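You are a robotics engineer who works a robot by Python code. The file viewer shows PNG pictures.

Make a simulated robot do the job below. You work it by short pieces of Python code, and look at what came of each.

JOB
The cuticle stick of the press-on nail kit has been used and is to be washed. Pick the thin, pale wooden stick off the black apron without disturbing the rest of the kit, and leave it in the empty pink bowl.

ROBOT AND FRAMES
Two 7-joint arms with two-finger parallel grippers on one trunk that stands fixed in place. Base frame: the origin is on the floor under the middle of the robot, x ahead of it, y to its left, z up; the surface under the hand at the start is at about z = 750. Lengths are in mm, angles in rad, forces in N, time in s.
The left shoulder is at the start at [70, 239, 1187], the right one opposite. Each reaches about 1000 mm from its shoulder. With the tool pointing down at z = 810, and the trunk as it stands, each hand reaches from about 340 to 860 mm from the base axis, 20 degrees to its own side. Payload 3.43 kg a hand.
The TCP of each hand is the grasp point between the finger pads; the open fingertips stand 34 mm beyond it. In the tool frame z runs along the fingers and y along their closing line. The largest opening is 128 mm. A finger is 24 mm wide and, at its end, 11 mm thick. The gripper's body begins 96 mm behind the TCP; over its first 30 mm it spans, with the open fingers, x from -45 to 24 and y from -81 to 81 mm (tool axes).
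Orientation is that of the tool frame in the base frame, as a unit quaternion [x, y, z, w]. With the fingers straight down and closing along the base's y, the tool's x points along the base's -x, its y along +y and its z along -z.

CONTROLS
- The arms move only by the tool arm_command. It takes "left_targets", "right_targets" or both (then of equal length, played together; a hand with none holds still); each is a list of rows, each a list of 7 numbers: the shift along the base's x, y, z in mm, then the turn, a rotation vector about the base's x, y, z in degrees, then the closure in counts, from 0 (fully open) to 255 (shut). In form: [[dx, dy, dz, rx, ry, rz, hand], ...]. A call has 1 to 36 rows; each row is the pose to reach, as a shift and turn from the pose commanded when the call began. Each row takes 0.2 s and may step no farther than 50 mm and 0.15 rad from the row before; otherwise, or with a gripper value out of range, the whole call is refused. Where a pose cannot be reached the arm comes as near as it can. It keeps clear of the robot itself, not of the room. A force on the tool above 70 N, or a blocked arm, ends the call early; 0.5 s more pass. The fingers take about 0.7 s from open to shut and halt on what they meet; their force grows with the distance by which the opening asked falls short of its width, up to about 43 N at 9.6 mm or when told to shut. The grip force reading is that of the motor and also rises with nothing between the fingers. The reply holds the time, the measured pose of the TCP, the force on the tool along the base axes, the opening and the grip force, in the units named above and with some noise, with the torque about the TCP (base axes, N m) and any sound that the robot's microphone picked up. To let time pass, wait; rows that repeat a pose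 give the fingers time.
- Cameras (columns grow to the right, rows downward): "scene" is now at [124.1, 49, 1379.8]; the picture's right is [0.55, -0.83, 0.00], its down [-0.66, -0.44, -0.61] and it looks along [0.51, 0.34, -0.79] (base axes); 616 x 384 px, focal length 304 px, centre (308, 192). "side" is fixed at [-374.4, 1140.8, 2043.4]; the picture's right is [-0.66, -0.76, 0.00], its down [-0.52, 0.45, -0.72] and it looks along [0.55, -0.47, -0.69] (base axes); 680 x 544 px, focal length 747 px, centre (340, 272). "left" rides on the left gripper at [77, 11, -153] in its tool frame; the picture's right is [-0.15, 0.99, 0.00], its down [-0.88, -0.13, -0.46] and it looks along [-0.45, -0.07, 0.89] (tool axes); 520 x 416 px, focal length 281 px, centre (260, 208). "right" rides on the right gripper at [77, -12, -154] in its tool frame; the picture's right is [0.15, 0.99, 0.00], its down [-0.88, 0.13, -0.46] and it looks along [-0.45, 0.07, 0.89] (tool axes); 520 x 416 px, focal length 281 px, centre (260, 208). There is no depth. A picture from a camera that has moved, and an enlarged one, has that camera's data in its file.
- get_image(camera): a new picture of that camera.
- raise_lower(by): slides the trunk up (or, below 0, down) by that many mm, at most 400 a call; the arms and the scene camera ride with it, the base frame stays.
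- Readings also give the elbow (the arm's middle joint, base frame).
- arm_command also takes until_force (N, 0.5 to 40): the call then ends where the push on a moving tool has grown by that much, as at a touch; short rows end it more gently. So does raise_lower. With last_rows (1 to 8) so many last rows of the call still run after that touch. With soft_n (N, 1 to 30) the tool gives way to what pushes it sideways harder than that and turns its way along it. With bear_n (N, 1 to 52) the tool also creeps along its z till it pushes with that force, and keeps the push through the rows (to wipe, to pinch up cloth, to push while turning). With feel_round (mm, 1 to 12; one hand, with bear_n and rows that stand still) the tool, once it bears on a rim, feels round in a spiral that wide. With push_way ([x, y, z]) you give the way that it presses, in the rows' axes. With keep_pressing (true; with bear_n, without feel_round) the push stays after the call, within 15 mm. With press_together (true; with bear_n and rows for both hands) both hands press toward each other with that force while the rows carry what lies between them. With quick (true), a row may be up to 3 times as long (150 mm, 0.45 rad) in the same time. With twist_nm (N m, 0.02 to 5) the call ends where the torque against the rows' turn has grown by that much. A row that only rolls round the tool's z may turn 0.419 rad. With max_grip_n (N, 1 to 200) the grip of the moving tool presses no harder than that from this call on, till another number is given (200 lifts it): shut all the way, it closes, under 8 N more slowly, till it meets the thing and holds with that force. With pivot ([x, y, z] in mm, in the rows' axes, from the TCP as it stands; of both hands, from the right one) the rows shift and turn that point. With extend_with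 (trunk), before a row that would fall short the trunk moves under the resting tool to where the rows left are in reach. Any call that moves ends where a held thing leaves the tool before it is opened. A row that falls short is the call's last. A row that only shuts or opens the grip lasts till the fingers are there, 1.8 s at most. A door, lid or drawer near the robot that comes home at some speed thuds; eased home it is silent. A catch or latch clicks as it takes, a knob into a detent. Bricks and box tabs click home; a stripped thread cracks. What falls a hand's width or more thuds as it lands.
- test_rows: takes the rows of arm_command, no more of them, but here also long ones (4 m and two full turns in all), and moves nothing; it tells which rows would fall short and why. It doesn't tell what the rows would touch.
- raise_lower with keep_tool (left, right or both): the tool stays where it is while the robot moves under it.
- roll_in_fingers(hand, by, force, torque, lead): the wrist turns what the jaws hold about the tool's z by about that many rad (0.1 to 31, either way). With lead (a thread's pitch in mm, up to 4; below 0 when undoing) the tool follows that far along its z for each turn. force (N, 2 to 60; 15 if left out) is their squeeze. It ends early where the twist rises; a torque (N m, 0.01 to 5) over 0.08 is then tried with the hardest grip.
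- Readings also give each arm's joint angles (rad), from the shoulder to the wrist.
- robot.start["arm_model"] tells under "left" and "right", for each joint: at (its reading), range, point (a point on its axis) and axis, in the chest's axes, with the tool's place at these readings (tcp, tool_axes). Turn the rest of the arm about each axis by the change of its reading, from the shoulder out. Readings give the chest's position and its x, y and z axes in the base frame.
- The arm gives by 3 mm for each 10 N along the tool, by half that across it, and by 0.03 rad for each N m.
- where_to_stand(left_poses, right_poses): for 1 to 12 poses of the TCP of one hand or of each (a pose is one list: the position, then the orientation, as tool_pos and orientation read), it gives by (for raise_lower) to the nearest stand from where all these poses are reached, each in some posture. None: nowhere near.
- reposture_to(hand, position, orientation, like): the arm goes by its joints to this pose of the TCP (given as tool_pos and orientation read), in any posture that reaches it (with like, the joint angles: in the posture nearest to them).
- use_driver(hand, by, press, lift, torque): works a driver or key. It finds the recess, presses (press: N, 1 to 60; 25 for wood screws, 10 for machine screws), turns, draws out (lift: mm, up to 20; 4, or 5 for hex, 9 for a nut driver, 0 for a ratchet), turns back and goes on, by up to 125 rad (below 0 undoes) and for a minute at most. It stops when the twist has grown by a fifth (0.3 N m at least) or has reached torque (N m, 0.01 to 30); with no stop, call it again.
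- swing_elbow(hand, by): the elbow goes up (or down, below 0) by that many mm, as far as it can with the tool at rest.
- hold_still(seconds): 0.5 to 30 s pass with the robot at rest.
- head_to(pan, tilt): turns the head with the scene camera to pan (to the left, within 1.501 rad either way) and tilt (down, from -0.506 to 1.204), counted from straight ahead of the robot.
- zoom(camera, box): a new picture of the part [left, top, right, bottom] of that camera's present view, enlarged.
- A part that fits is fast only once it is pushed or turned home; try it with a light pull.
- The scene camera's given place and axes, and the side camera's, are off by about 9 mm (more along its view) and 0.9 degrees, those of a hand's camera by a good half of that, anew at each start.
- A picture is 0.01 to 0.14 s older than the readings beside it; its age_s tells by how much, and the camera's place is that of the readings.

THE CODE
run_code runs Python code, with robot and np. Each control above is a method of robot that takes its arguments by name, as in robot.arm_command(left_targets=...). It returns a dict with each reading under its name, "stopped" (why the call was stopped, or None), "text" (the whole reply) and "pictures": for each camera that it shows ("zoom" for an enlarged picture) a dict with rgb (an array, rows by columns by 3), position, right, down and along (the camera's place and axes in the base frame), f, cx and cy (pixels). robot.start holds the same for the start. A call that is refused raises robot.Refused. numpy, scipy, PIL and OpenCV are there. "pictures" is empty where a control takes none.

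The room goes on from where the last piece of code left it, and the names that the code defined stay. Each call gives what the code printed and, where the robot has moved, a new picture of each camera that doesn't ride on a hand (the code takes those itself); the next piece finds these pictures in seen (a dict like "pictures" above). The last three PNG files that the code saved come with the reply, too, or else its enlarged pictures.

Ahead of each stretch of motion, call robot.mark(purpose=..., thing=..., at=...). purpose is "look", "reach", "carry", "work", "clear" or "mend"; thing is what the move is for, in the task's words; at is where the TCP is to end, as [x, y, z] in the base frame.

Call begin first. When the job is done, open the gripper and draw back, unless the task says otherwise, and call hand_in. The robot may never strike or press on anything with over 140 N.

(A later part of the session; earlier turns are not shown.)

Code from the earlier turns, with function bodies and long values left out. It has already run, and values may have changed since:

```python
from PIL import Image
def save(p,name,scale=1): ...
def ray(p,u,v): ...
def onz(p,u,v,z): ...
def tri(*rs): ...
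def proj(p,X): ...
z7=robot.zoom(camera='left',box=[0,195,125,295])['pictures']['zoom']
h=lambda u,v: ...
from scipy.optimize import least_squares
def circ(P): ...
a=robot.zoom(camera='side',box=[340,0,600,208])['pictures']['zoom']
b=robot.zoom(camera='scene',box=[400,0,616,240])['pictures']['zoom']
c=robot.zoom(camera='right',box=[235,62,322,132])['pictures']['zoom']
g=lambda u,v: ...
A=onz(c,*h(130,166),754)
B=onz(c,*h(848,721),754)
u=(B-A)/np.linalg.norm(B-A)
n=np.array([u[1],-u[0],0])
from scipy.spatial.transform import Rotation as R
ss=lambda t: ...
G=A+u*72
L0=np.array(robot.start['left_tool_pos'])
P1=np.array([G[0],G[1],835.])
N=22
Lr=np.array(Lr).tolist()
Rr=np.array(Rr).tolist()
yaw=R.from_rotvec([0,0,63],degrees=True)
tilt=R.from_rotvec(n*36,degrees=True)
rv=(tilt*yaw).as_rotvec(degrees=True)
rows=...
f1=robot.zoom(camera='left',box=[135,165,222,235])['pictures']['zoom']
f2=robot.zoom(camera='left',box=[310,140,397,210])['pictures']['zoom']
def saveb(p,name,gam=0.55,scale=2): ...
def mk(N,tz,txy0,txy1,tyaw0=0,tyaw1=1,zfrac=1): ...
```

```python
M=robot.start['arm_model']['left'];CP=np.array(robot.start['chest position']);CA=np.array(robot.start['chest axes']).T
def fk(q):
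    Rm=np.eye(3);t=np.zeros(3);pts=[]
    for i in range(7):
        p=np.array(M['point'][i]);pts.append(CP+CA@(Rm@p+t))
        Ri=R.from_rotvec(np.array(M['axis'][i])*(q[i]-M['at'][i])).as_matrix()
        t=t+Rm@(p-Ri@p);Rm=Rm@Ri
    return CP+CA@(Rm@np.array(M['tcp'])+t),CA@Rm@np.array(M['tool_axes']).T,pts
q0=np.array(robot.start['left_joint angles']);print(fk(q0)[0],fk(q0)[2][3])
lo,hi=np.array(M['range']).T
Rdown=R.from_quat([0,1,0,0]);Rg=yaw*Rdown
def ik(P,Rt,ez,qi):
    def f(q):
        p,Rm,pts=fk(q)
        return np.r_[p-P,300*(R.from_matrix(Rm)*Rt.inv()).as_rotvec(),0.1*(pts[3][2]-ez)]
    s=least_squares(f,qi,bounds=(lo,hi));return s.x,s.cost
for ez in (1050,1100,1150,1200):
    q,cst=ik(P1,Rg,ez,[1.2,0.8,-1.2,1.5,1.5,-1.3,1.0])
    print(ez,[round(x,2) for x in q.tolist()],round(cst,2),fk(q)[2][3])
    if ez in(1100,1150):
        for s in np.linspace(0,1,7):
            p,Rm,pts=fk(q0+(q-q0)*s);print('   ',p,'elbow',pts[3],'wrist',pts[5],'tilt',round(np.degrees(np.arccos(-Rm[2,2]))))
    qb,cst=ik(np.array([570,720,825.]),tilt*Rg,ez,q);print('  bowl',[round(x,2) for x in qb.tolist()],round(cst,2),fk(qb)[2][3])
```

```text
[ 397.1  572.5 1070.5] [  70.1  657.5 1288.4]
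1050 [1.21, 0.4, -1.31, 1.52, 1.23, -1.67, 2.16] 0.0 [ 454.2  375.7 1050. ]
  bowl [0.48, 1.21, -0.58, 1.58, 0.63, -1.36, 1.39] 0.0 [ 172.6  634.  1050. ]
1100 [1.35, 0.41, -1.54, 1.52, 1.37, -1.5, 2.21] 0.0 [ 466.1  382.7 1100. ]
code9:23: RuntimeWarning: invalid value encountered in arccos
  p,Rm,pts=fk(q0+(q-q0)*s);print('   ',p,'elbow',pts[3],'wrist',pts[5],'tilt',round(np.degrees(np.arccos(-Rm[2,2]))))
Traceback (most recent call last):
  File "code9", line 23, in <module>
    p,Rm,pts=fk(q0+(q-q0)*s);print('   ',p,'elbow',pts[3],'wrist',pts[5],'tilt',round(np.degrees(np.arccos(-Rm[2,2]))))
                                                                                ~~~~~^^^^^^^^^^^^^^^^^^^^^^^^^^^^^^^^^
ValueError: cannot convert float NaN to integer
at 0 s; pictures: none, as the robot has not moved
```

```python
for ez in (1100,1150):
    q,cst=ik(P1,Rg,ez,[1.2,0.8,-1.2,1.5,1.5,-1.3,1.0])
    print(ez,[round(x,2) for x in q.tolist()],round(cst,2),fk(q)[2][3])
    for s in np.linspace(0,1,7):
        p,Rm,pts=fk(q0+(q-q0)*s);print('   ',p,'elbow',pts[3],'wrist',pts[5],'tilt',round(np.degrees(np.arccos(min(1,-Rm[2,2])))))
# bezier paths: down first, then across
def bez(C,s):
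    C=[np.array(c,float) for c in C]
    while len(C)>1: C=[(1-s)*x+s*y for x,y in zip(C[:-1],C[1:])]
    return C[0]
def mk2(N,c1,c2,y0=0,y1=1):
    Lr=[];Rr=[]
    for i in range(1,N+1):
        t=i/N
        p=bez([L0,c1,c2,P1],ss(t))-L0
        Lr.append(list(p)+[0,0,63*ss((t-y0)/(y1-y0)),227*float(ss(t/0.6))])
        s=ss(t/0.55)
        Rr.append([-45*s,-240*s,-10*s,0,0,0,0])
    return np.array(Lr).tolist(),np.array(Rr).tolist()
for c1 in [(401,575,850),(420,575,850),(440,575,850),(401,540,850),(380,520,850),(401,575,900),(401,575,800)]:
  for y0 in (0,0.3):
    l,r=mk2(28,c1,(520,330,880),y0)
    print(c1,y0,np.linalg.norm(np.diff(np.array(l)[:,:3],axis=0),axis=1).max().round(),robot.test_rows(left_targets=l,right_targets=r)['text'][:60])
```

```text
1100 [1.35, 0.41, -1.54, 1.52, 1.37, -1.5, 2.21] 0.0 [ 466.1  382.7 1100. ]
    [ 397.1  572.5 1070.5] elbow [  70.1  657.5 1288.4] wrist [ 396.9  572.2 1306.5] tilt 0
    [429.8 552.6 982.9] elbow [ 101.4  668.4 1192.8] wrist [ 429.8  590.8 1215.8] tilt 9
    [478.1 491.2 906.7] elbow [ 161.9  653.2 1113.4] wrist [ 485.3  556.2 1133.4] tilt 16
    [531.2 399.1 853.7] elbow [ 241.9  613.3 1061.5] wrist [ 550.   474.5 1076.6] tilt 19
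    [578.3 292.3 827. ] elbow [ 328.3  551.8 1042.9] wrist [ 606.1  359.1 1051.7] tilt 18
    [615.  187.4 822.5] elbow [ 407.1  473.2 1057.6] wrist [ 639.3  227.3 1053.8] tilt 11
    [644.4  96.7 835. ] elbow [ 466.1  382.7 1100. ] wrist [ 644.4   96.8 1071. ] tilt 0
1150 [1.49, 0.4, -1.77, 1.52, 1.51, -1.34, 2.23] 0.0 [ 475.3  378.8 1150. ]
    [ 397.1  572.5 1070.5] elbow [  70.1  657.5 1288.4] wrist [ 396.9  572.2 1306.5] tilt 0
    [431.4 544.8 978.5] elbow [ 101.7  668.4 1191.6] wrist [ 430.4  590.6 1210.1] tilt 11
    [482.1 472.7 902. ] elbow [ 166.4  652.3 1114.3] wrist [ 488.7  550.2 1124.8] tilt 19
    [534.9 371.4 852.1] elbow [ 251.8  611.1 1069.3] wrist [ 554.9  460.8 1069.6] tilt 23
    [578.3 262.3 828.4] elbow [ 342.2  548.4 1062.4] wrist [ 609.1  341.  1048.8] tilt 21
    [611.5 166.2 823.9] elbow [ 421.1  469.1 1092.1] wrist [ 638.8  213.  1053.6] tilt 13
    [644.4  96.7 835. ] elbow [ 475.3  378.8 1150. ] wrist [ 644.4   96.8 1071. ] tilt 0
(401, 575, 850) 0 37.0 every row is in reach
(401, 575, 850) 0.3 37.0 every row is in reach
(420, 575, 850) 0 36.0 every row is in reach
(420, 575, 850) 0.3 36.0 every row is in reach
(440, 575, 850) 0 36.0 left hand would fall short: row 20, 21, 22, 23, 24, 25, 26, 
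(440, 575, 850) 0.3 36.0 left hand would fall short: row 20, 21, 22, 23, 24, 25, 26, 
(401, 540, 850) 0 35.0 every row is in reach
(401, 540, 850) 0.3 35.0 every row is in reach
(380, 520, 850) 0 35.0 every row is in reach
(380, 520, 850) 0.3 35.0 every row is in reach
(401, 575, 900) 0 37.0 every row is in reach
(401, 575, 900) 0.3 37.0 every row is in reach
(401, 575, 800) 0 36.0 every row is in reach
(401, 575, 800) 0.3 36.0 every row is in reach
at 0 s; pictures: scene, side
```

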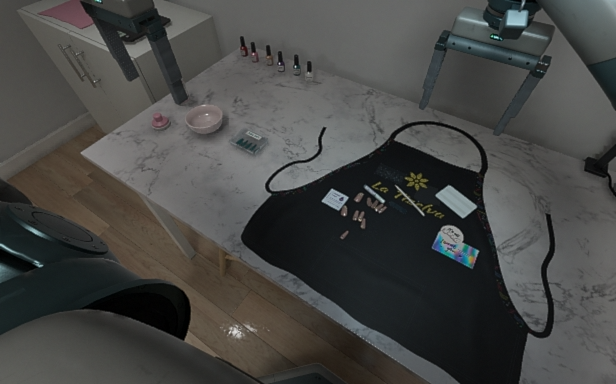

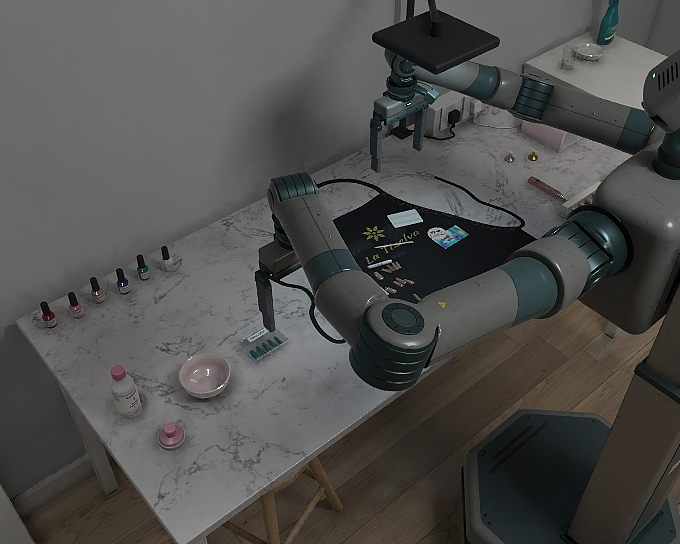

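```python
Pm=np.array([425.,490,905]);N=12
l=[];r=[]
for i in range(1,N+1):
    s=ss(i/N);p=bez([L0,(396,555,940),Pm],s)-L0
    l.append(list(p)+[0,0,20*s,227*s]);r.append([-45*s,-240*s,-10*s,0,0,0,0])
robot.mark(purpose='reach',thing='cuticle stick',at=[float(G[0]),float(G[1]),787.])
o=robot.arm_command(left_targets=np.array(l).tolist(),right_targets=np.array(r).tolist());print(o['text']);om=o
N=16;l=[list((P1-Pm)*ss(i/N))+[0,0,43*ss(i/N),227] for i in range(1,N+1)];l=np.array(l).tolist()
tt=robot.test_rows(left_targets=l)['text'];print(tt)
if o['stopped'] is None and tt.startswith('every row') and o['left_joint angles'][0]>-0.2 and o['left_elbow'][2]<1215:
    o=robot.arm_command(left_targets=l);print(o['text'])
o1=o
p1=robot.get_image(camera='left')['pictures']['left'];save(p1,'p1.png',2)
```

```text
clock: 3.8
left_tool_pos: [421.7, 489.5, 908.6]
left_orientation: [-0.175, 0.985, 0.0, 0.0]
left_contact_force: [-0.1, 1.3, 0.3]
left_wrist_torque: [0.0, 0.01, 0.02]
left_width: 15.9
left_gripper_force: 0.0
left_joint angles: [0.318, 1.377, -0.293, 2.147, 1.429, -1.693, 0.976]
left_elbow: [127.5, 658.0, 1110.2]
right_tool_pos: [626.5, -181.0, 1022.2]
right_orientation: [-0.001, 1.0, 0.0, -0.001]
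right_contact_force: [0.2, -0.4, 0.4]
right_wrist_torque: [-0.01, 0.0, -0.04]
right_width: 128.1
right_gripper_force: 0.1
right_joint angles: [1.588, 0.609, -1.395, 1.693, 1.606, -1.754, 1.087]
right_elbow: [440.7, -456.2, 1198.2]
left joints allow a turn about the tool's z of: [3.84, -2.094]
right joints allow a turn about the tool's z of: [1.92, -4.014]
trunk travel left (down, up): [-667.0, 273.0]
chest position: [4.3, 0.6, 1185.4]
chest axes: [[1.0, 0.0, -0.0034], [0.0, 1.0, -0.001], [0.0034, 0.001, 1.0]]
head pan, tilt: [0.585, 0.909]
every row is in reach
clock: 8.2
left_tool_pos: [641.5, 97.0, 836.0]
left_orientation: [-0.521, 0.854, -0.001, 0.0]
left_contact_force: [0.7, -0.6, -0.3]
left_wrist_torque: [0.01, 0.03, -0.03]
left_width: 15.9
left_gripper_force: 0.0
left_joint angles: [1.134, 0.386, -1.185, 1.557, 1.154, -1.756, 2.149]
left_elbow: [446.7, 375.8, 1027.2]
right_tool_pos: [627.0, -181.0, 1022.4]
right_orientation: [-0.001, 1.0, 0.0, -0.001]
right_contact_force: [0.3, 0.3, -0.4]
right_wrist_torque: [0.02, -0.05, 0.01]
right_width: 128.1
right_gripper_force: 0.1
right_joint angles: [1.588, 0.611, -1.395, 1.696, 1.606, -1.754, 1.091]
right_elbow: [439.3, -460.1, 1199.0]
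left joints allow a turn about the tool's z of: [5.236, -1.047]
trunk travel left (down, up): [-667.0, 273.0]
chest position: [5.2, -0.8, 1187.1]
chest axes: [[1.0, 0.0, -0.0048], [0.0, 1.0, 0.0003], [0.0048, -0.0003, 1.0]]
head pan, tilt: [0.585, 0.909]
at 8 s; pictures: scene, side, p1.png
```

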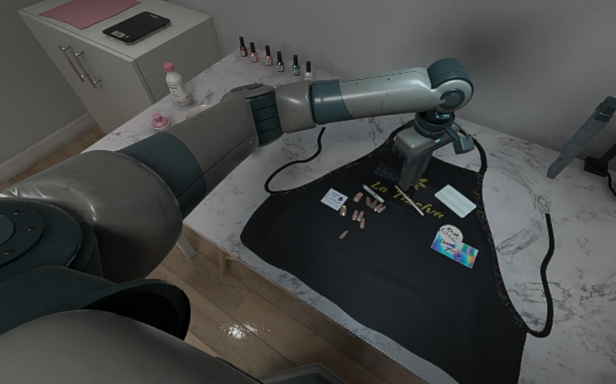

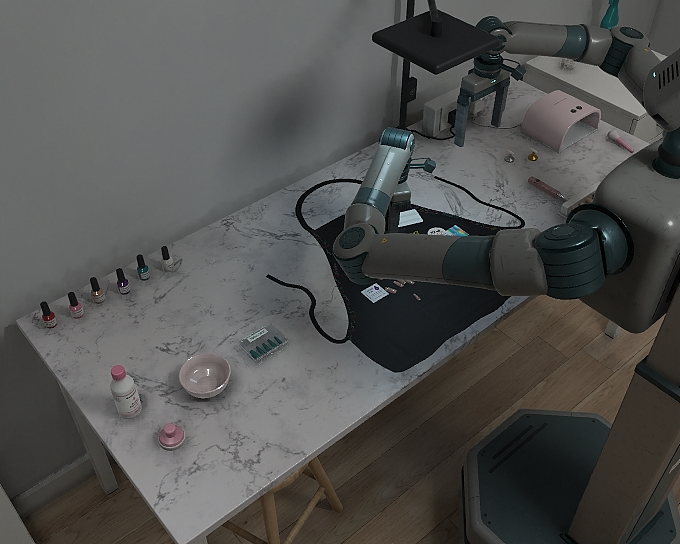

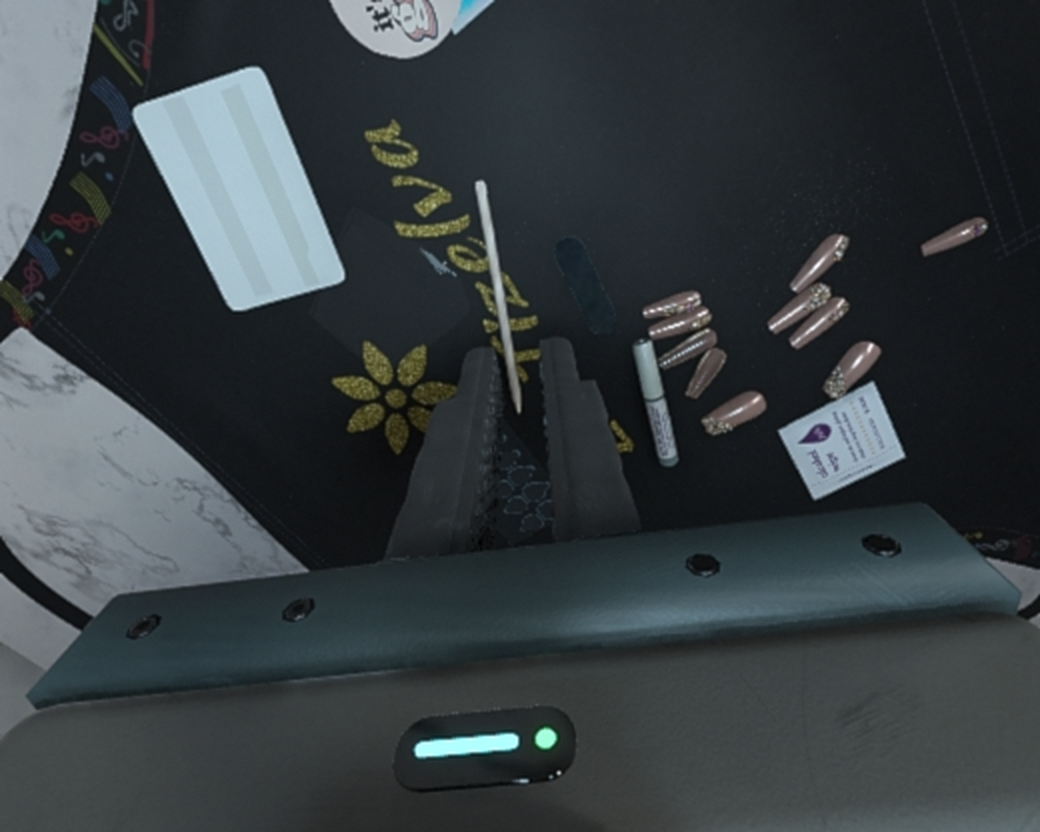

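```python
e1=robot.zoom(camera='left',box=[170,80,345,220])['pictures']['zoom'];saveb(e1,'e1.png',0.6)
e2=robot.zoom(camera='left',box=[215,150,302,220])['pictures']['zoom'];saveb(e2,'e2.png',0.6)
e3=robot.zoom(camera='scene',box=[360,155,463,219])['pictures']['zoom'];saveb(e3,'e3.png',0.7)
```

```text
at 8 s; pictures: e1.png, e2.png, e3.png
```

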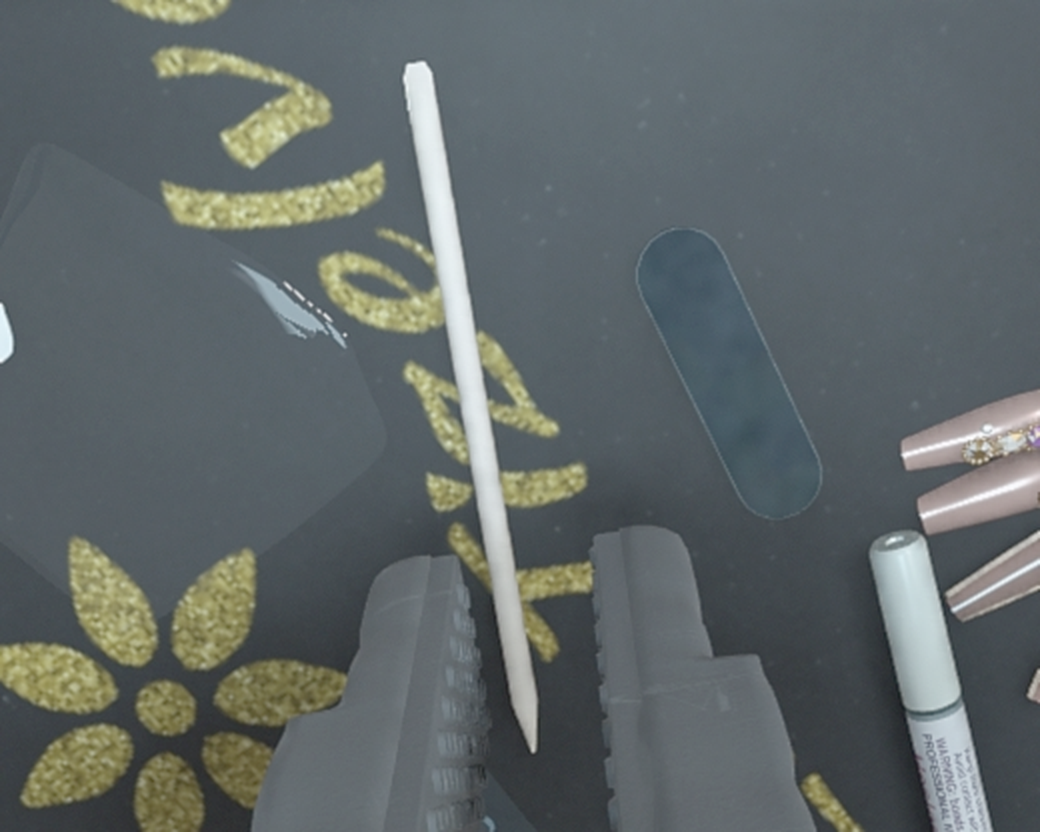

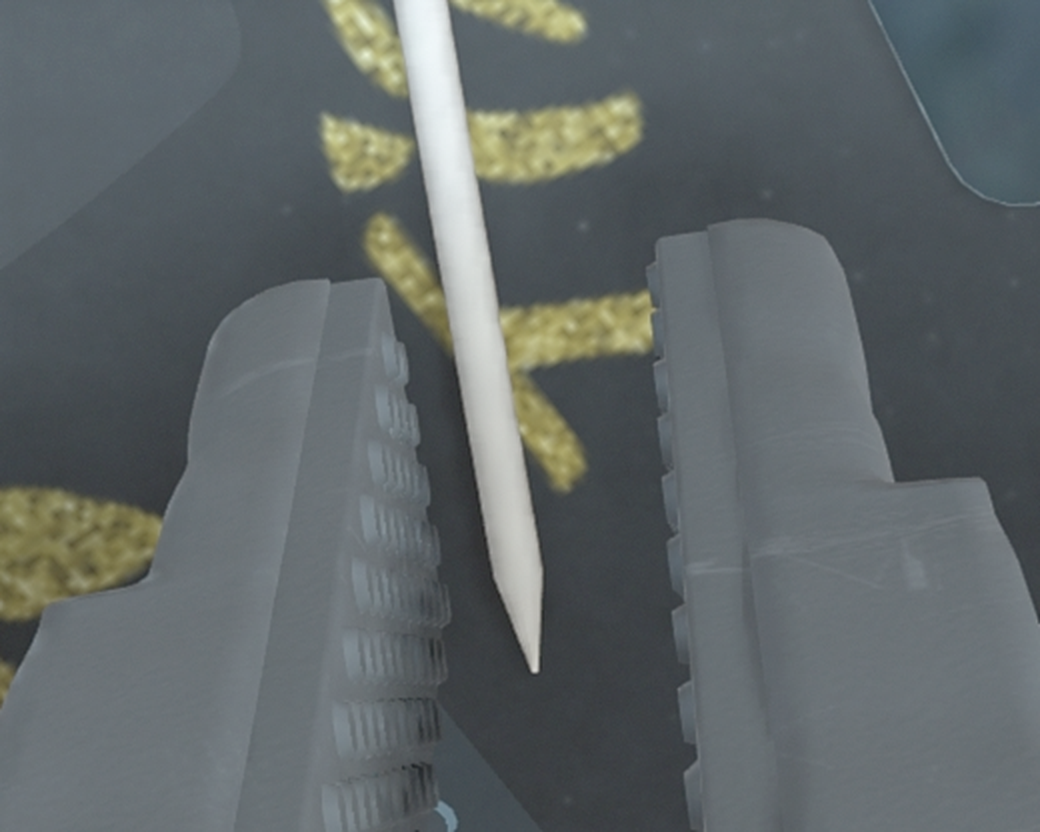

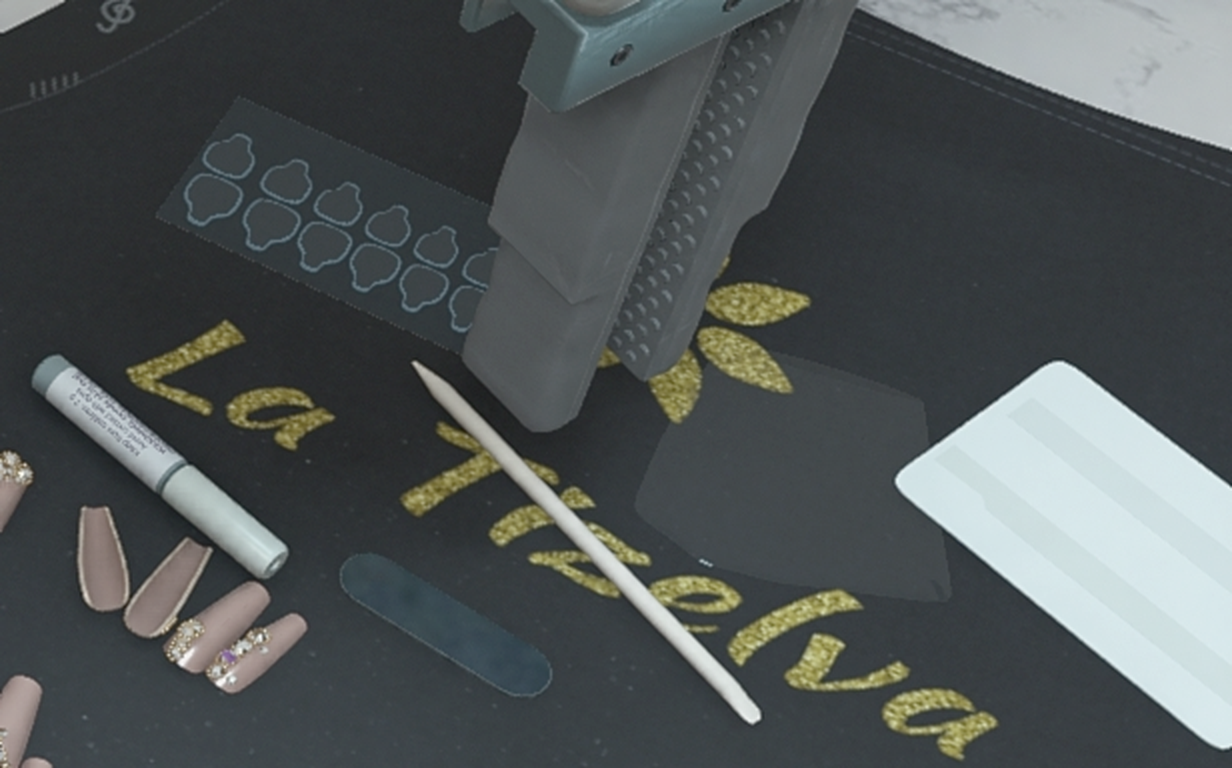

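```python
def tool(o): return np.array(o['left_tool_pos']),R.from_quat(o['left_orientation']).as_matrix()
T0,Q0=tool(robot.start);T1,Q1=tool(o1)
pl=robot.start['pictures']['left']
Cpos=Q0.T@(pl['position']-T0);Crot=Q0.T@np.c_[pl['right'],pl['down'],pl['along']];print(Cpos)
nrm=lambda p,q:np.array([(q[0]/2-p['cx'])/p['f'],(q[1]/2-p['cy'])/p['f']])
obs=[(nrm(f1,(470,223)),1,-64.05),(nrm(f1,(568,545)),-1,-64.05),(nrm(f2,(433,231)),1,64.05),(nrm(f2,(437,580)),-1,64.05),(nrm(e2,(382,279)),1,-7.95),(nrm(e2,(657,239)),1,7.95)]
for m,sx,y in obs:
    d=Crot@np.r_[m,1];print(sx,y,Cpos+d*(34-Cpos[2])/d[2])
def fix(p,x):
    Rc=np.c_[p['right'],p['down'],p['along']];R2=Rc@R.from_rotvec(x[3:6]).as_matrix()
    q=dict(p);q['position']=p['position']+Rc@x[:3];q['right'],q['down'],q['along']=R2.T;return q
pairs=[((214,580),(417,63)),((537,580),(600,576)),((277,700),(164,198)),((490,456),(902,455)),((535,459),(919,517)),((596,462),(952,608))]
def res(x):
    r=[];Rc=Crot@R.from_rotvec(x[3:6]).as_matrix();pc=Cpos+Crot@x[:3]
    for m,sx,y in obs:
        v=Rc.T@(np.array([sx*x[6],y+np.sign(y)*x[7],34])-pc);r+=list((v[:2]/v[2]-m)/0.0012)
    for qa,qb in pairs[:1]+pairs[2:]:
        oa,da=ray(fix(z7,x),*h(*qa));ob,db=ray(fix(e1,x),*h(*qb));cr=np.cross(da,db);r.append((oa-ob)@cr/np.linalg.norm(cr)/3)
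    return np.r_[r,x[:3]/3.5,x[3:6]/0.007,(x[6]-11.3)/1,x[7]/0.5]
s=least_squares(res,np.r_[np.zeros(6),11.3,0],x_scale=[1,1,1,.002,.002,.002,1,1]);X=s.x;print(X[:3],np.degrees(X[3:6]),X[6:],s.fun)
for qa,qb in pairs: print(tri(ray(fix(z7,X),*h(*qa)),ray(fix(e1,X),*h(*qb))))
for z in (750,754,758):
    print(z)
    for nm,q in [('flat',(417,63)),('tip',(533,752)),('film',(386,440)),('film',(370,466)),('film',(300,522)),('file',(745,503))]:
        W=onz(fix(e1,X),*h(*q),z);print('  ',nm,W,Q1.T@(W-T1),'raw',Q1.T@(onz(e1,*h(*q),z)-T1))
```

```text
[  77.3   11.5 -154.1]
1 -64.05 [ 10.3 -61.   34. ]
-1 -64.05 [-12.  -61.1  34. ]
1 64.05 [10.4 61.7 34. ]
-1 64.05 [-11.9  61.8  34. ]
1 -7.95 [10.3 -7.9 34. ]
1 7.95 [10.4  8.6 34. ]
[  0.5   1.5 -10.7] [ 0.4 -0.3  0. ] [11.7  0.6] [-0.3  0.2  0.2  0.1  0.3 -0.4  0.5 -0.2  0.5 -0.  -1.   0.4  0.2  0.3
  0.5  0.5  0.2  0.1  0.4 -3.1  0.9 -0.7  0.1  0.4  1.1]
(array([618.7,  34.1, 751. ]), [0.3, 0.3])
(array([638.6, 110.8, 745.1]), [3.3, 3.3])
(array([659.7,  27.1, 748.5]), [0.4, 0.4])
(array([592.9, 121.6, 750.3]), [0.8, 0.8])
(array([595.7, 131.9, 749.8]), [0.7, 0.7])
(array([598.6, 147.6, 750.7]), [0.3, 0.3])
750
   flat [618.5  34.  750. ] [66.4 -8.2 86.1] raw [61.9 -7.7 86.1]
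   tip [667.7 129.6 750. ] [-41.1  -8.3  86. ] raw [-41.5  -7.5  86. ]
   film [654.9  73.4 750. ] [ 14.8 -22.5  86.1] raw [ 12.3 -21.3  86. ]
   film [659.4  75.2 750. ] [ 11.1 -25.7  86.1] raw [  8.7 -24.4  86.1]
   film [673.8  75.9 750. ] [  3.9 -38.3  86.1] raw [  1.8 -36.4  86.1]
   file [615.8 113.8 750. ] [-3.2 30.7 85.9] raw [-5.  29.9 85.9]
754
   flat [618.1  33.9 754. ] [66.7 -7.9 82.1] raw [62.2 -7.4 82.1]
   tip [666.5 128.  754. ] [-39.1  -7.9  82. ] raw [-39.5  -7.2  82. ]
   film [653.9  72.7 754. ] [ 15.8 -22.   82.1] raw [ 13.4 -20.8  82. ]
   film [658.3  74.5 754. ] [ 12.2 -25.1  82.1] raw [  9.9 -23.8  82.1]
   film [672.6  75.2 754. ] [  5.1 -37.5  82.1] raw [  3.  -35.7  82.1]
   file [615.4 112.5 754. ] [-1.9 30.4 81.9] raw [-3.6 29.5 81.9]
758
   flat [617.7  33.9 758. ] [66.9 -7.6 78.1] raw [62.5 -7.1 78.1]
   tip [665.3 126.4 758. ] [-37.2  -7.6  78. ] raw [-37.5  -6.9  78. ]
   film [652.9  72.  758. ] [ 16.9 -21.4  78.1] raw [ 14.4 -20.3  78. ]
   film [657.3  73.8 758. ] [ 13.4 -24.5  78.1] raw [ 11.  -23.2  78.1]
   film [671.3  74.4 758. ] [  6.4 -36.7  78.1] raw [  4.3 -34.9  78.1]
   file [615.1 111.1 758. ] [-0.5 30.1 77.9] raw [-2.2 29.2 77.9]
at 8 s; pictures: none, as the robot has not moved
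```

```python
d=Q1@np.array([-2.5,-7.8,0]);d[2]=-38
N=6;l=[[d[0]*ss(i/N/0.8),d[1]*ss(i/N/0.8),d[2]*ss(i/N),0,0,0,234] for i in range(1,N+1)]
robot.mark(purpose='reach',thing='cuticle stick',at=[float(T1[0]+d[0]),float(T1[1]+d[1]),786.])
o2=robot.arm_command(left_targets=np.array(l).tolist())
def show(o): print({k:o[k] for k in o if k in('stopped','clock') or (k.startswith('left_'))})
show(o2)
e4=robot.zoom(camera='left',box=[170,90,357,240])['pictures']['zoom'];saveb(e4,'e4.png',0.6)
e5=robot.zoom(camera='left',box=[215,135,302,205])['pictures']['zoom'];saveb(e5,'e5.png',0.6)
e6=robot.zoom(camera='scene',box=[360,160,463,224])['pictures']['zoom'];saveb(e6,'e6.png',0.7)
```

```text
{'stopped': None, 'clock': 9.7, 'left_tool_pos': [651.1, 94.2, 800.4], 'left_orientation': [-0.521, 0.854, 0.0, -0.001], 'left_contact_force': [-1.2, 0.5, 0.2], 'left_wrist_torque': [0.01, 0.0, 0.01], 'left_width': 10.8, 'left_gripper_force': 0.1, 'left_joint angles': [1.11, 0.368, -1.225, 1.484, 1.124, -1.684, 2.11], 'left_elbow': [444.3, 365.9, 1014.8]}
at 10 s; pictures: scene, side, e4.png, e5.png, e6.png
```

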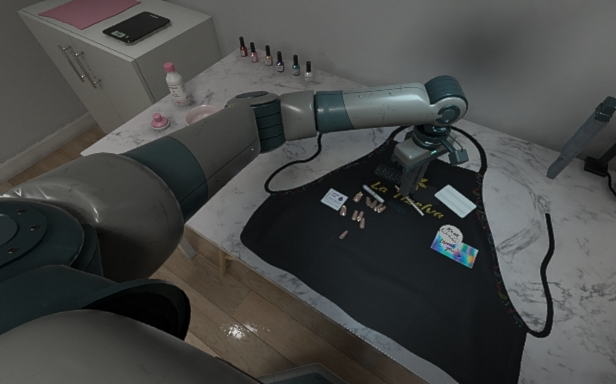

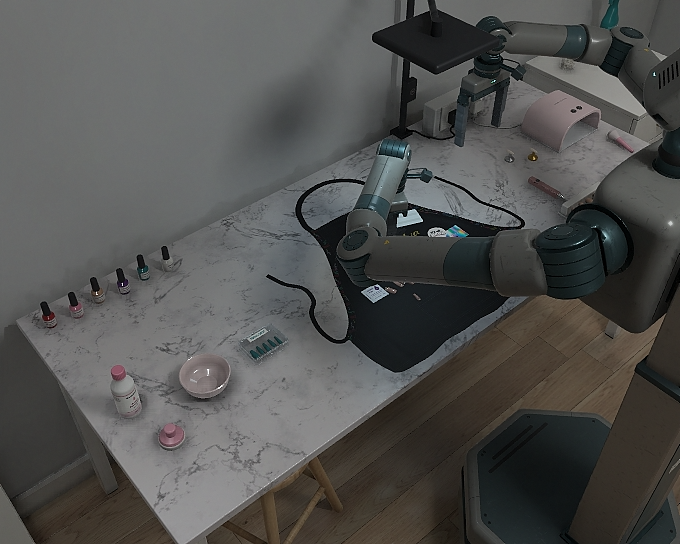

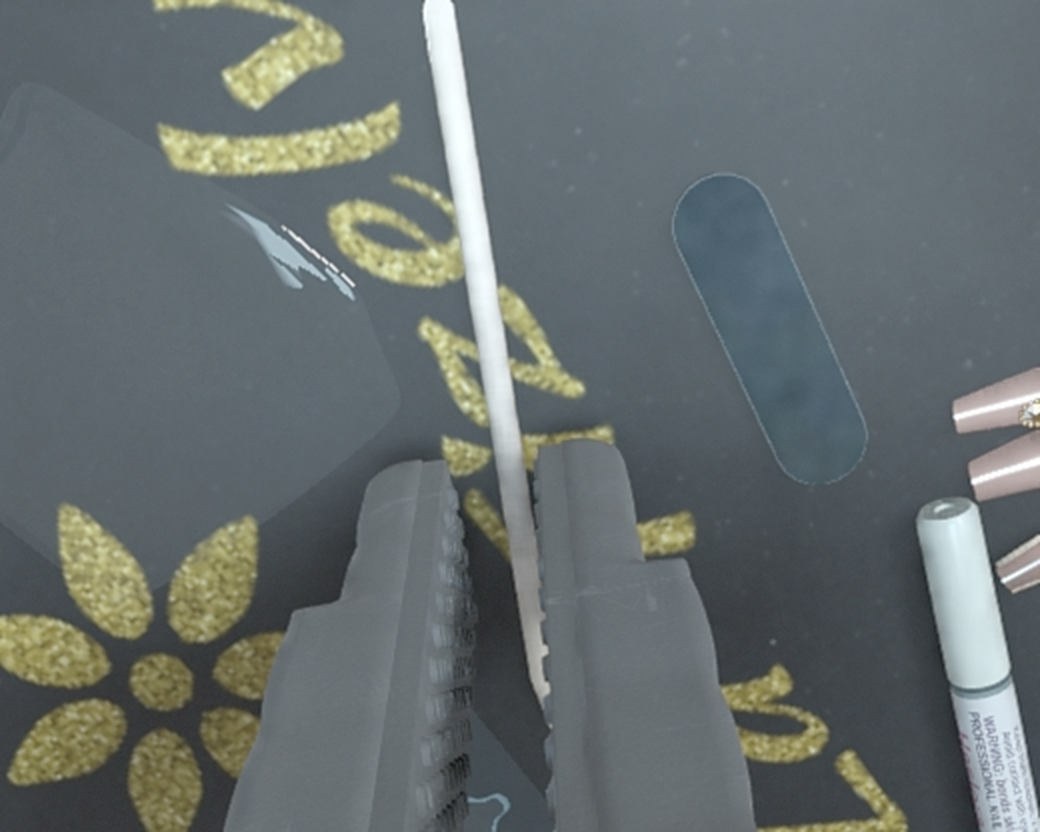

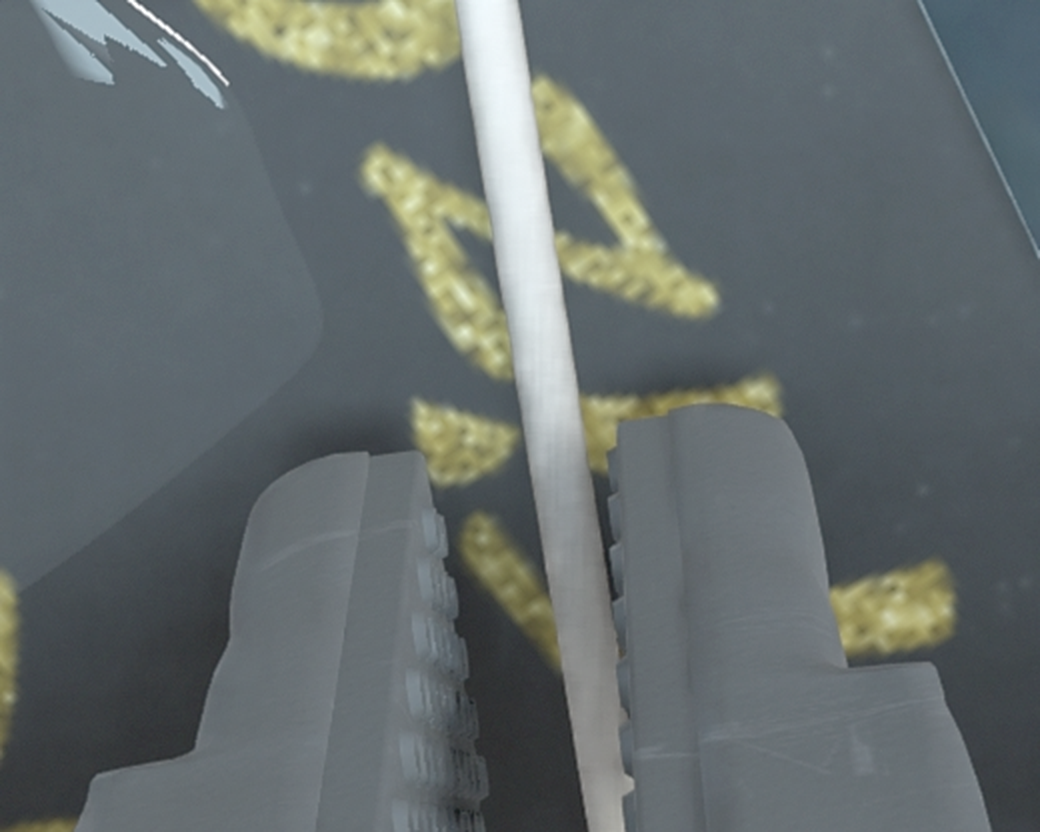

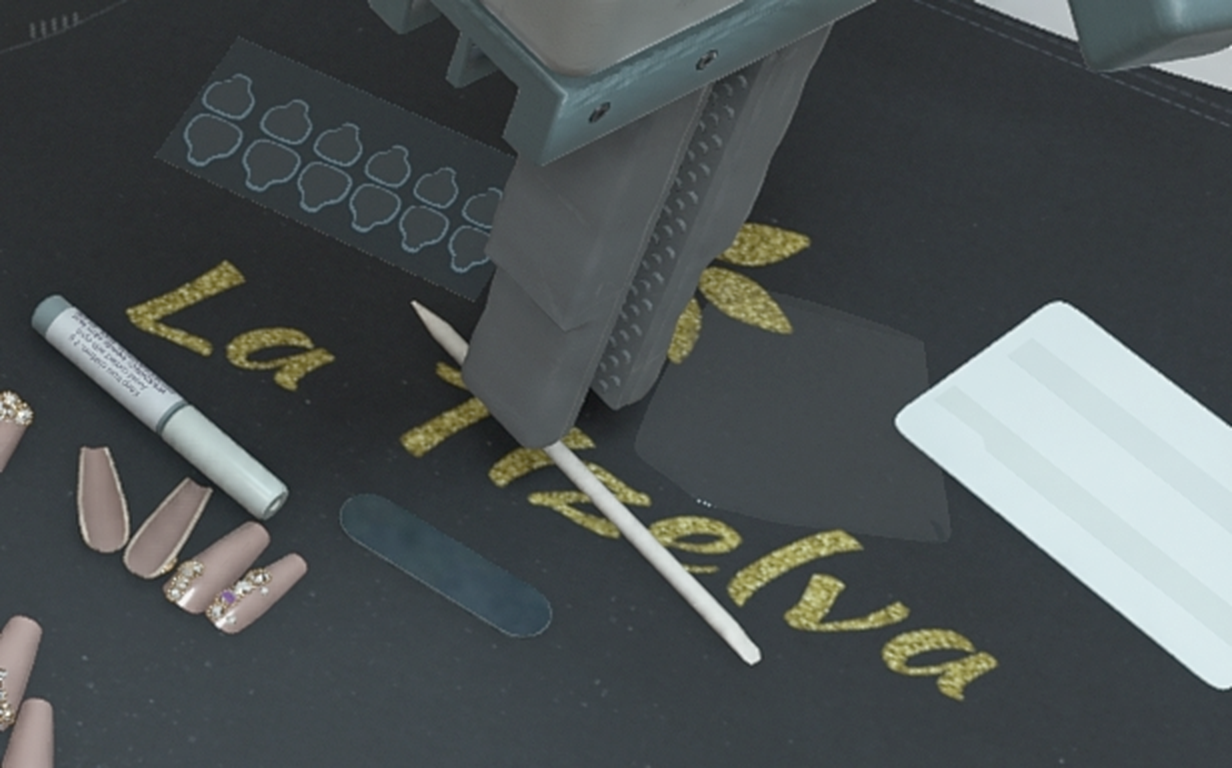

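```python
T2,Q2=tool(o2)
def tfrom(p):
    Q=np.c_[p['right'],p['down'],p['along']]@Crot.T;return p['position']-Q@Cpos,Q
for p in (e1,e2,e4,e5): print(tfrom(p)[0])
for qa,qb in [((162,181),(158,123)),((383,162),(398,102)),((902,455),(953,417)),((919,517),(970,481)),((166,707),(161,682)),((76,537),(64,504))]:
    print(tri(ray(fix(e1,X),*h(*qa)),ray(fix(e4,X),*h(*qb))))
Tc,Qc=tfrom(e5)
for z in (750,754):
    for nm,q in [('sL',(458,5)),('sR',(520,5)),('sL',(515,380)),('sR',(578,380)),('sL',(550,600)),('sR',(611,600)),('film',(322,330)),('film',(270,398))]:
        print(z,nm,Qc.T@(onz(fix(e5,X),*h(*q),z)-Tc))
for q in [(422,451),(619,422)]: print('finger',Qc.T@(onz(fix(e5,X),*h(*q),Tc[2]-34)-Tc))
```

```text
[641.9  95.8 835.1]
[641.9  95.8 835.1]
[650.3  94.8 799.1]
[650.3  94.8 799.1]
(array([612.4,  28.7, 925.9]), [0.1, 0.1])
(array([624.1,  39.6, 793.1]), [0.1, 0.1])
(array([592.3, 115.9, 764.9]), [0.0, 0.0])
(array([594.8, 125.6, 764.3]), [0.2, 0.2])
(array([707.3,  85.9, 759. ]), [0.6, 0.6])
(array([700.7,  56.9, 756.6]), [0.6, 0.6])
750 sL [35.5 -0.3 49.2]
750 sR [34.9  3.6 49.2]
750 sL [10.5 -0.5 49.1]
750 sR [ 9.9  3.6 49.1]
750 sL [-5.5 -0.6 49. ]
750 sR [-6.1  3.6 49. ]
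750 film [ 15.8 -12.7  49.1]
750 film [ 11.7 -16.9  49.1]
754 sL [36.3 -0.1 45.2]
754 sR [35.8  3.7 45.2]
754 sL [11.8 -0.3 45.1]
754 sR [11.2  3.8 45.1]
754 sL [-3.8 -0.3 45. ]
754 sR [-4.5  3.8 45. ]
754 film [ 17.  -12.2  45.1]
754 film [ 13.  -16.4  45.1]
finger [11.7 -6.1 34. ]
finger [11.8  6.4 34.1]
at 10 s; pictures: none, as the robot has not moved
```

```python
d=Q2@np.array([-0.3,1.5,0])
zs=[-2,-4.5,-7,-8.5]+list(np.arange(-9.5,-21,-1.0))
l=[[d[0]*min(1,(i+1)/2),d[1]*min(1,(i+1)/2),z,0,0,0,234] for i,z in enumerate(zs)]
o3=robot.arm_command(left_targets=np.array(l).tolist(),until_force=3);show(o3);print(o3['text'][:400])
e7=robot.zoom(camera='left',box=[215,135,302,205])['pictures']['zoom'];saveb(e7,'e7.png',0.6);print(tfrom(e7)[0])
e8=robot.zoom(camera='scene',box=[360,160,463,224])['pictures']['zoom'];saveb(e8,'e8.png',0.7)
```

```text
{'stopped': "stopped in row 12 (left hand): the force on the tool changed by as much as was asked; the commanded pose now lies on the row's line, as far along as the tool got", 'clock': 12.6, 'left_tool_pos': [649.0, 94.7, 786.4], 'left_orientation': [-0.521, 0.854, 0.0, 0.0], 'left_contact_force': [0.1, -0.6, 1.0], 'left_wrist_torque': [0.01, -0.03, -0.04], 'left_width': 10.8, 'left_gripper_force': 0.0, 'left_joint angles': [1.091, 0.367, -1.23, 1.473, 1.107, -1.663, 2.101], 'left_elbow': [439.7, 362.0, 1006.4]}
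clock: 12.6
left_tool_pos: [649.0, 94.7, 786.4]
left_orientation: [-0.521, 0.854, 0.0, 0.0]
left_contact_force: [0.1, -0.6, 1.0]
left_wrist_torque: [0.01, -0.03, -0.04]
left_width: 10.8
left_gripper_force: 0.0
left_joint angles: [1.091, 0.367, -1.23, 1.473, 1.107, -1.663, 2.101]
left_elbow: [439.7, 362.0, 1006.4]
right_tool_pos: [627.1, -181.0, 1022.2]
right_orientation: [-0.001, 1.0, 0.0, -0.001]
[649.4  95.  783.8]
at 13 s; pictures: scene, side, e7.png, e8.png
```

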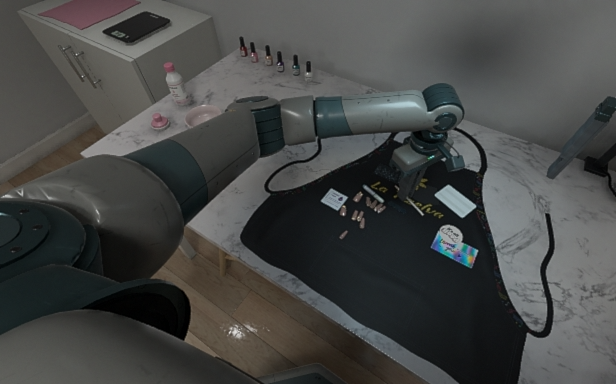

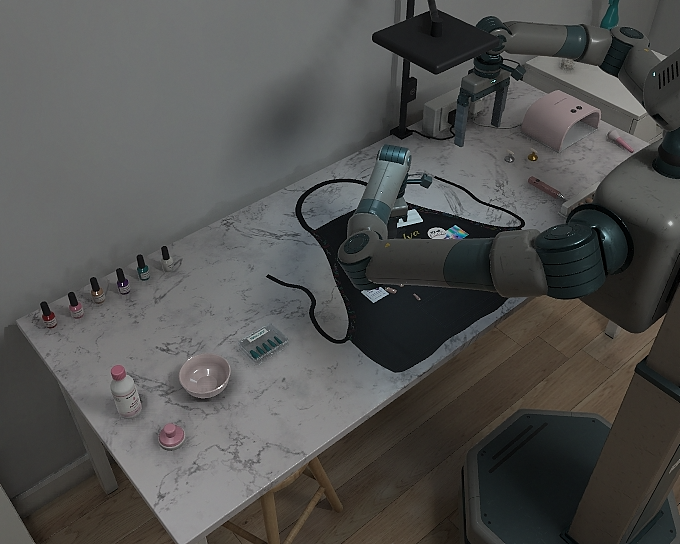

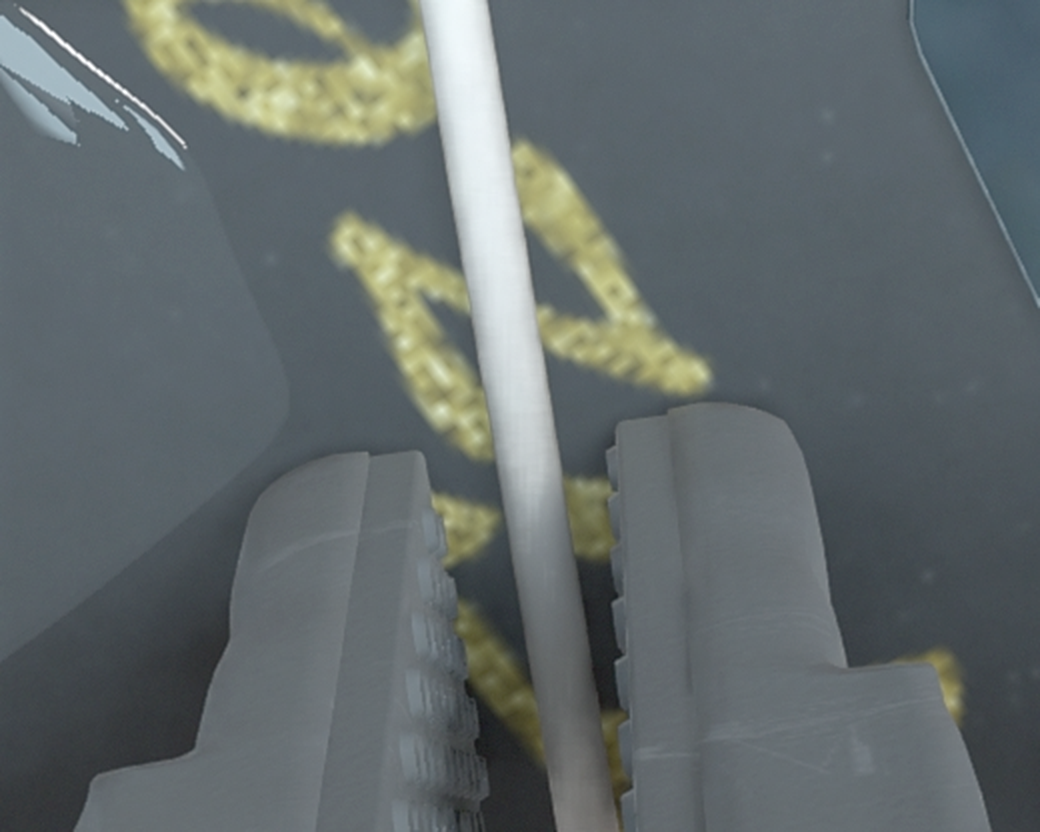

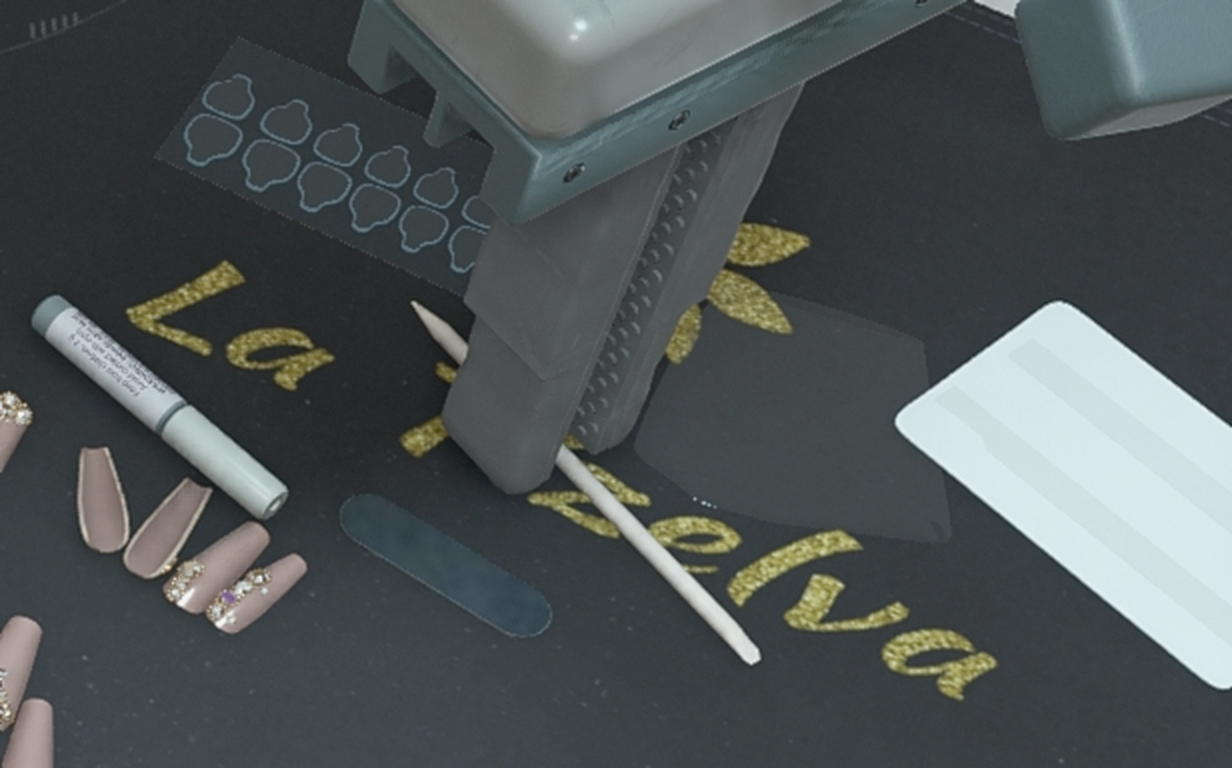

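```python
o4=robot.arm_command(left_targets=[[0,0,0,0,0,0,255]],max_grip_n=15);show(o4)
e9=robot.zoom(camera='left',box=[170,70,357,220])['pictures']['zoom'];saveb(e9,'e9.png',0.6)
if 0.8<o4['left_width']<6:
    robot.mark(purpose='carry',thing='cuticle stick',at=[570.,718.,826.])
    N=6;o5=robot.arm_command(left_targets=[[0,0,float(45*ss(i/N)),0,0,0,255] for i in range(1,N+1)]);show(o5)
    e10=robot.zoom(camera='left',box=[170,70,357,220])['pictures']['zoom'];saveb(e10,'e10.png',0.6)
    e11=robot.zoom(camera='scene',box=[360,160,463,224])['pictures']['zoom'];saveb(e11,'e11.png',0.7)
```

```text
{'stopped': None, 'clock': 13.2, 'left_tool_pos': [649.1, 95.0, 786.5], 'left_orientation': [-0.521, 0.854, 0.0, -0.001], 'left_contact_force': [0.4, -0.2, -0.9], 'left_mean force': [0.11, -0.27, 0.37], 'left_wrist_torque': [0.01, -0.03, 0.02], 'left_width': 2.4, 'left_gripper_force': 31.7, 'left_joint angles': [1.091, 0.367, -1.23, 1.471, 1.107, -1.665, 2.101], 'left_elbow': [439.7, 362.0, 1006.4]}
{'stopped': None, 'clock': 14.8, 'left_tool_pos': [649.3, 95.1, 829.8], 'left_orientation': [-0.521, 0.854, 0.001, -0.001], 'left_contact_force': [0.6, 0.3, 0.1], 'left_wrist_torque': [-0.01, 0.0, 0.02], 'left_width': 2.6, 'left_gripper_force': 14.7, 'left_joint angles': [1.138, 0.372, -1.196, 1.515, 1.15, -1.738, 2.124], 'left_elbow': [448.8, 367.7, 1023.1]}
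at 15 s; pictures: scene, side, e9.png, e10.png, e11.png
```

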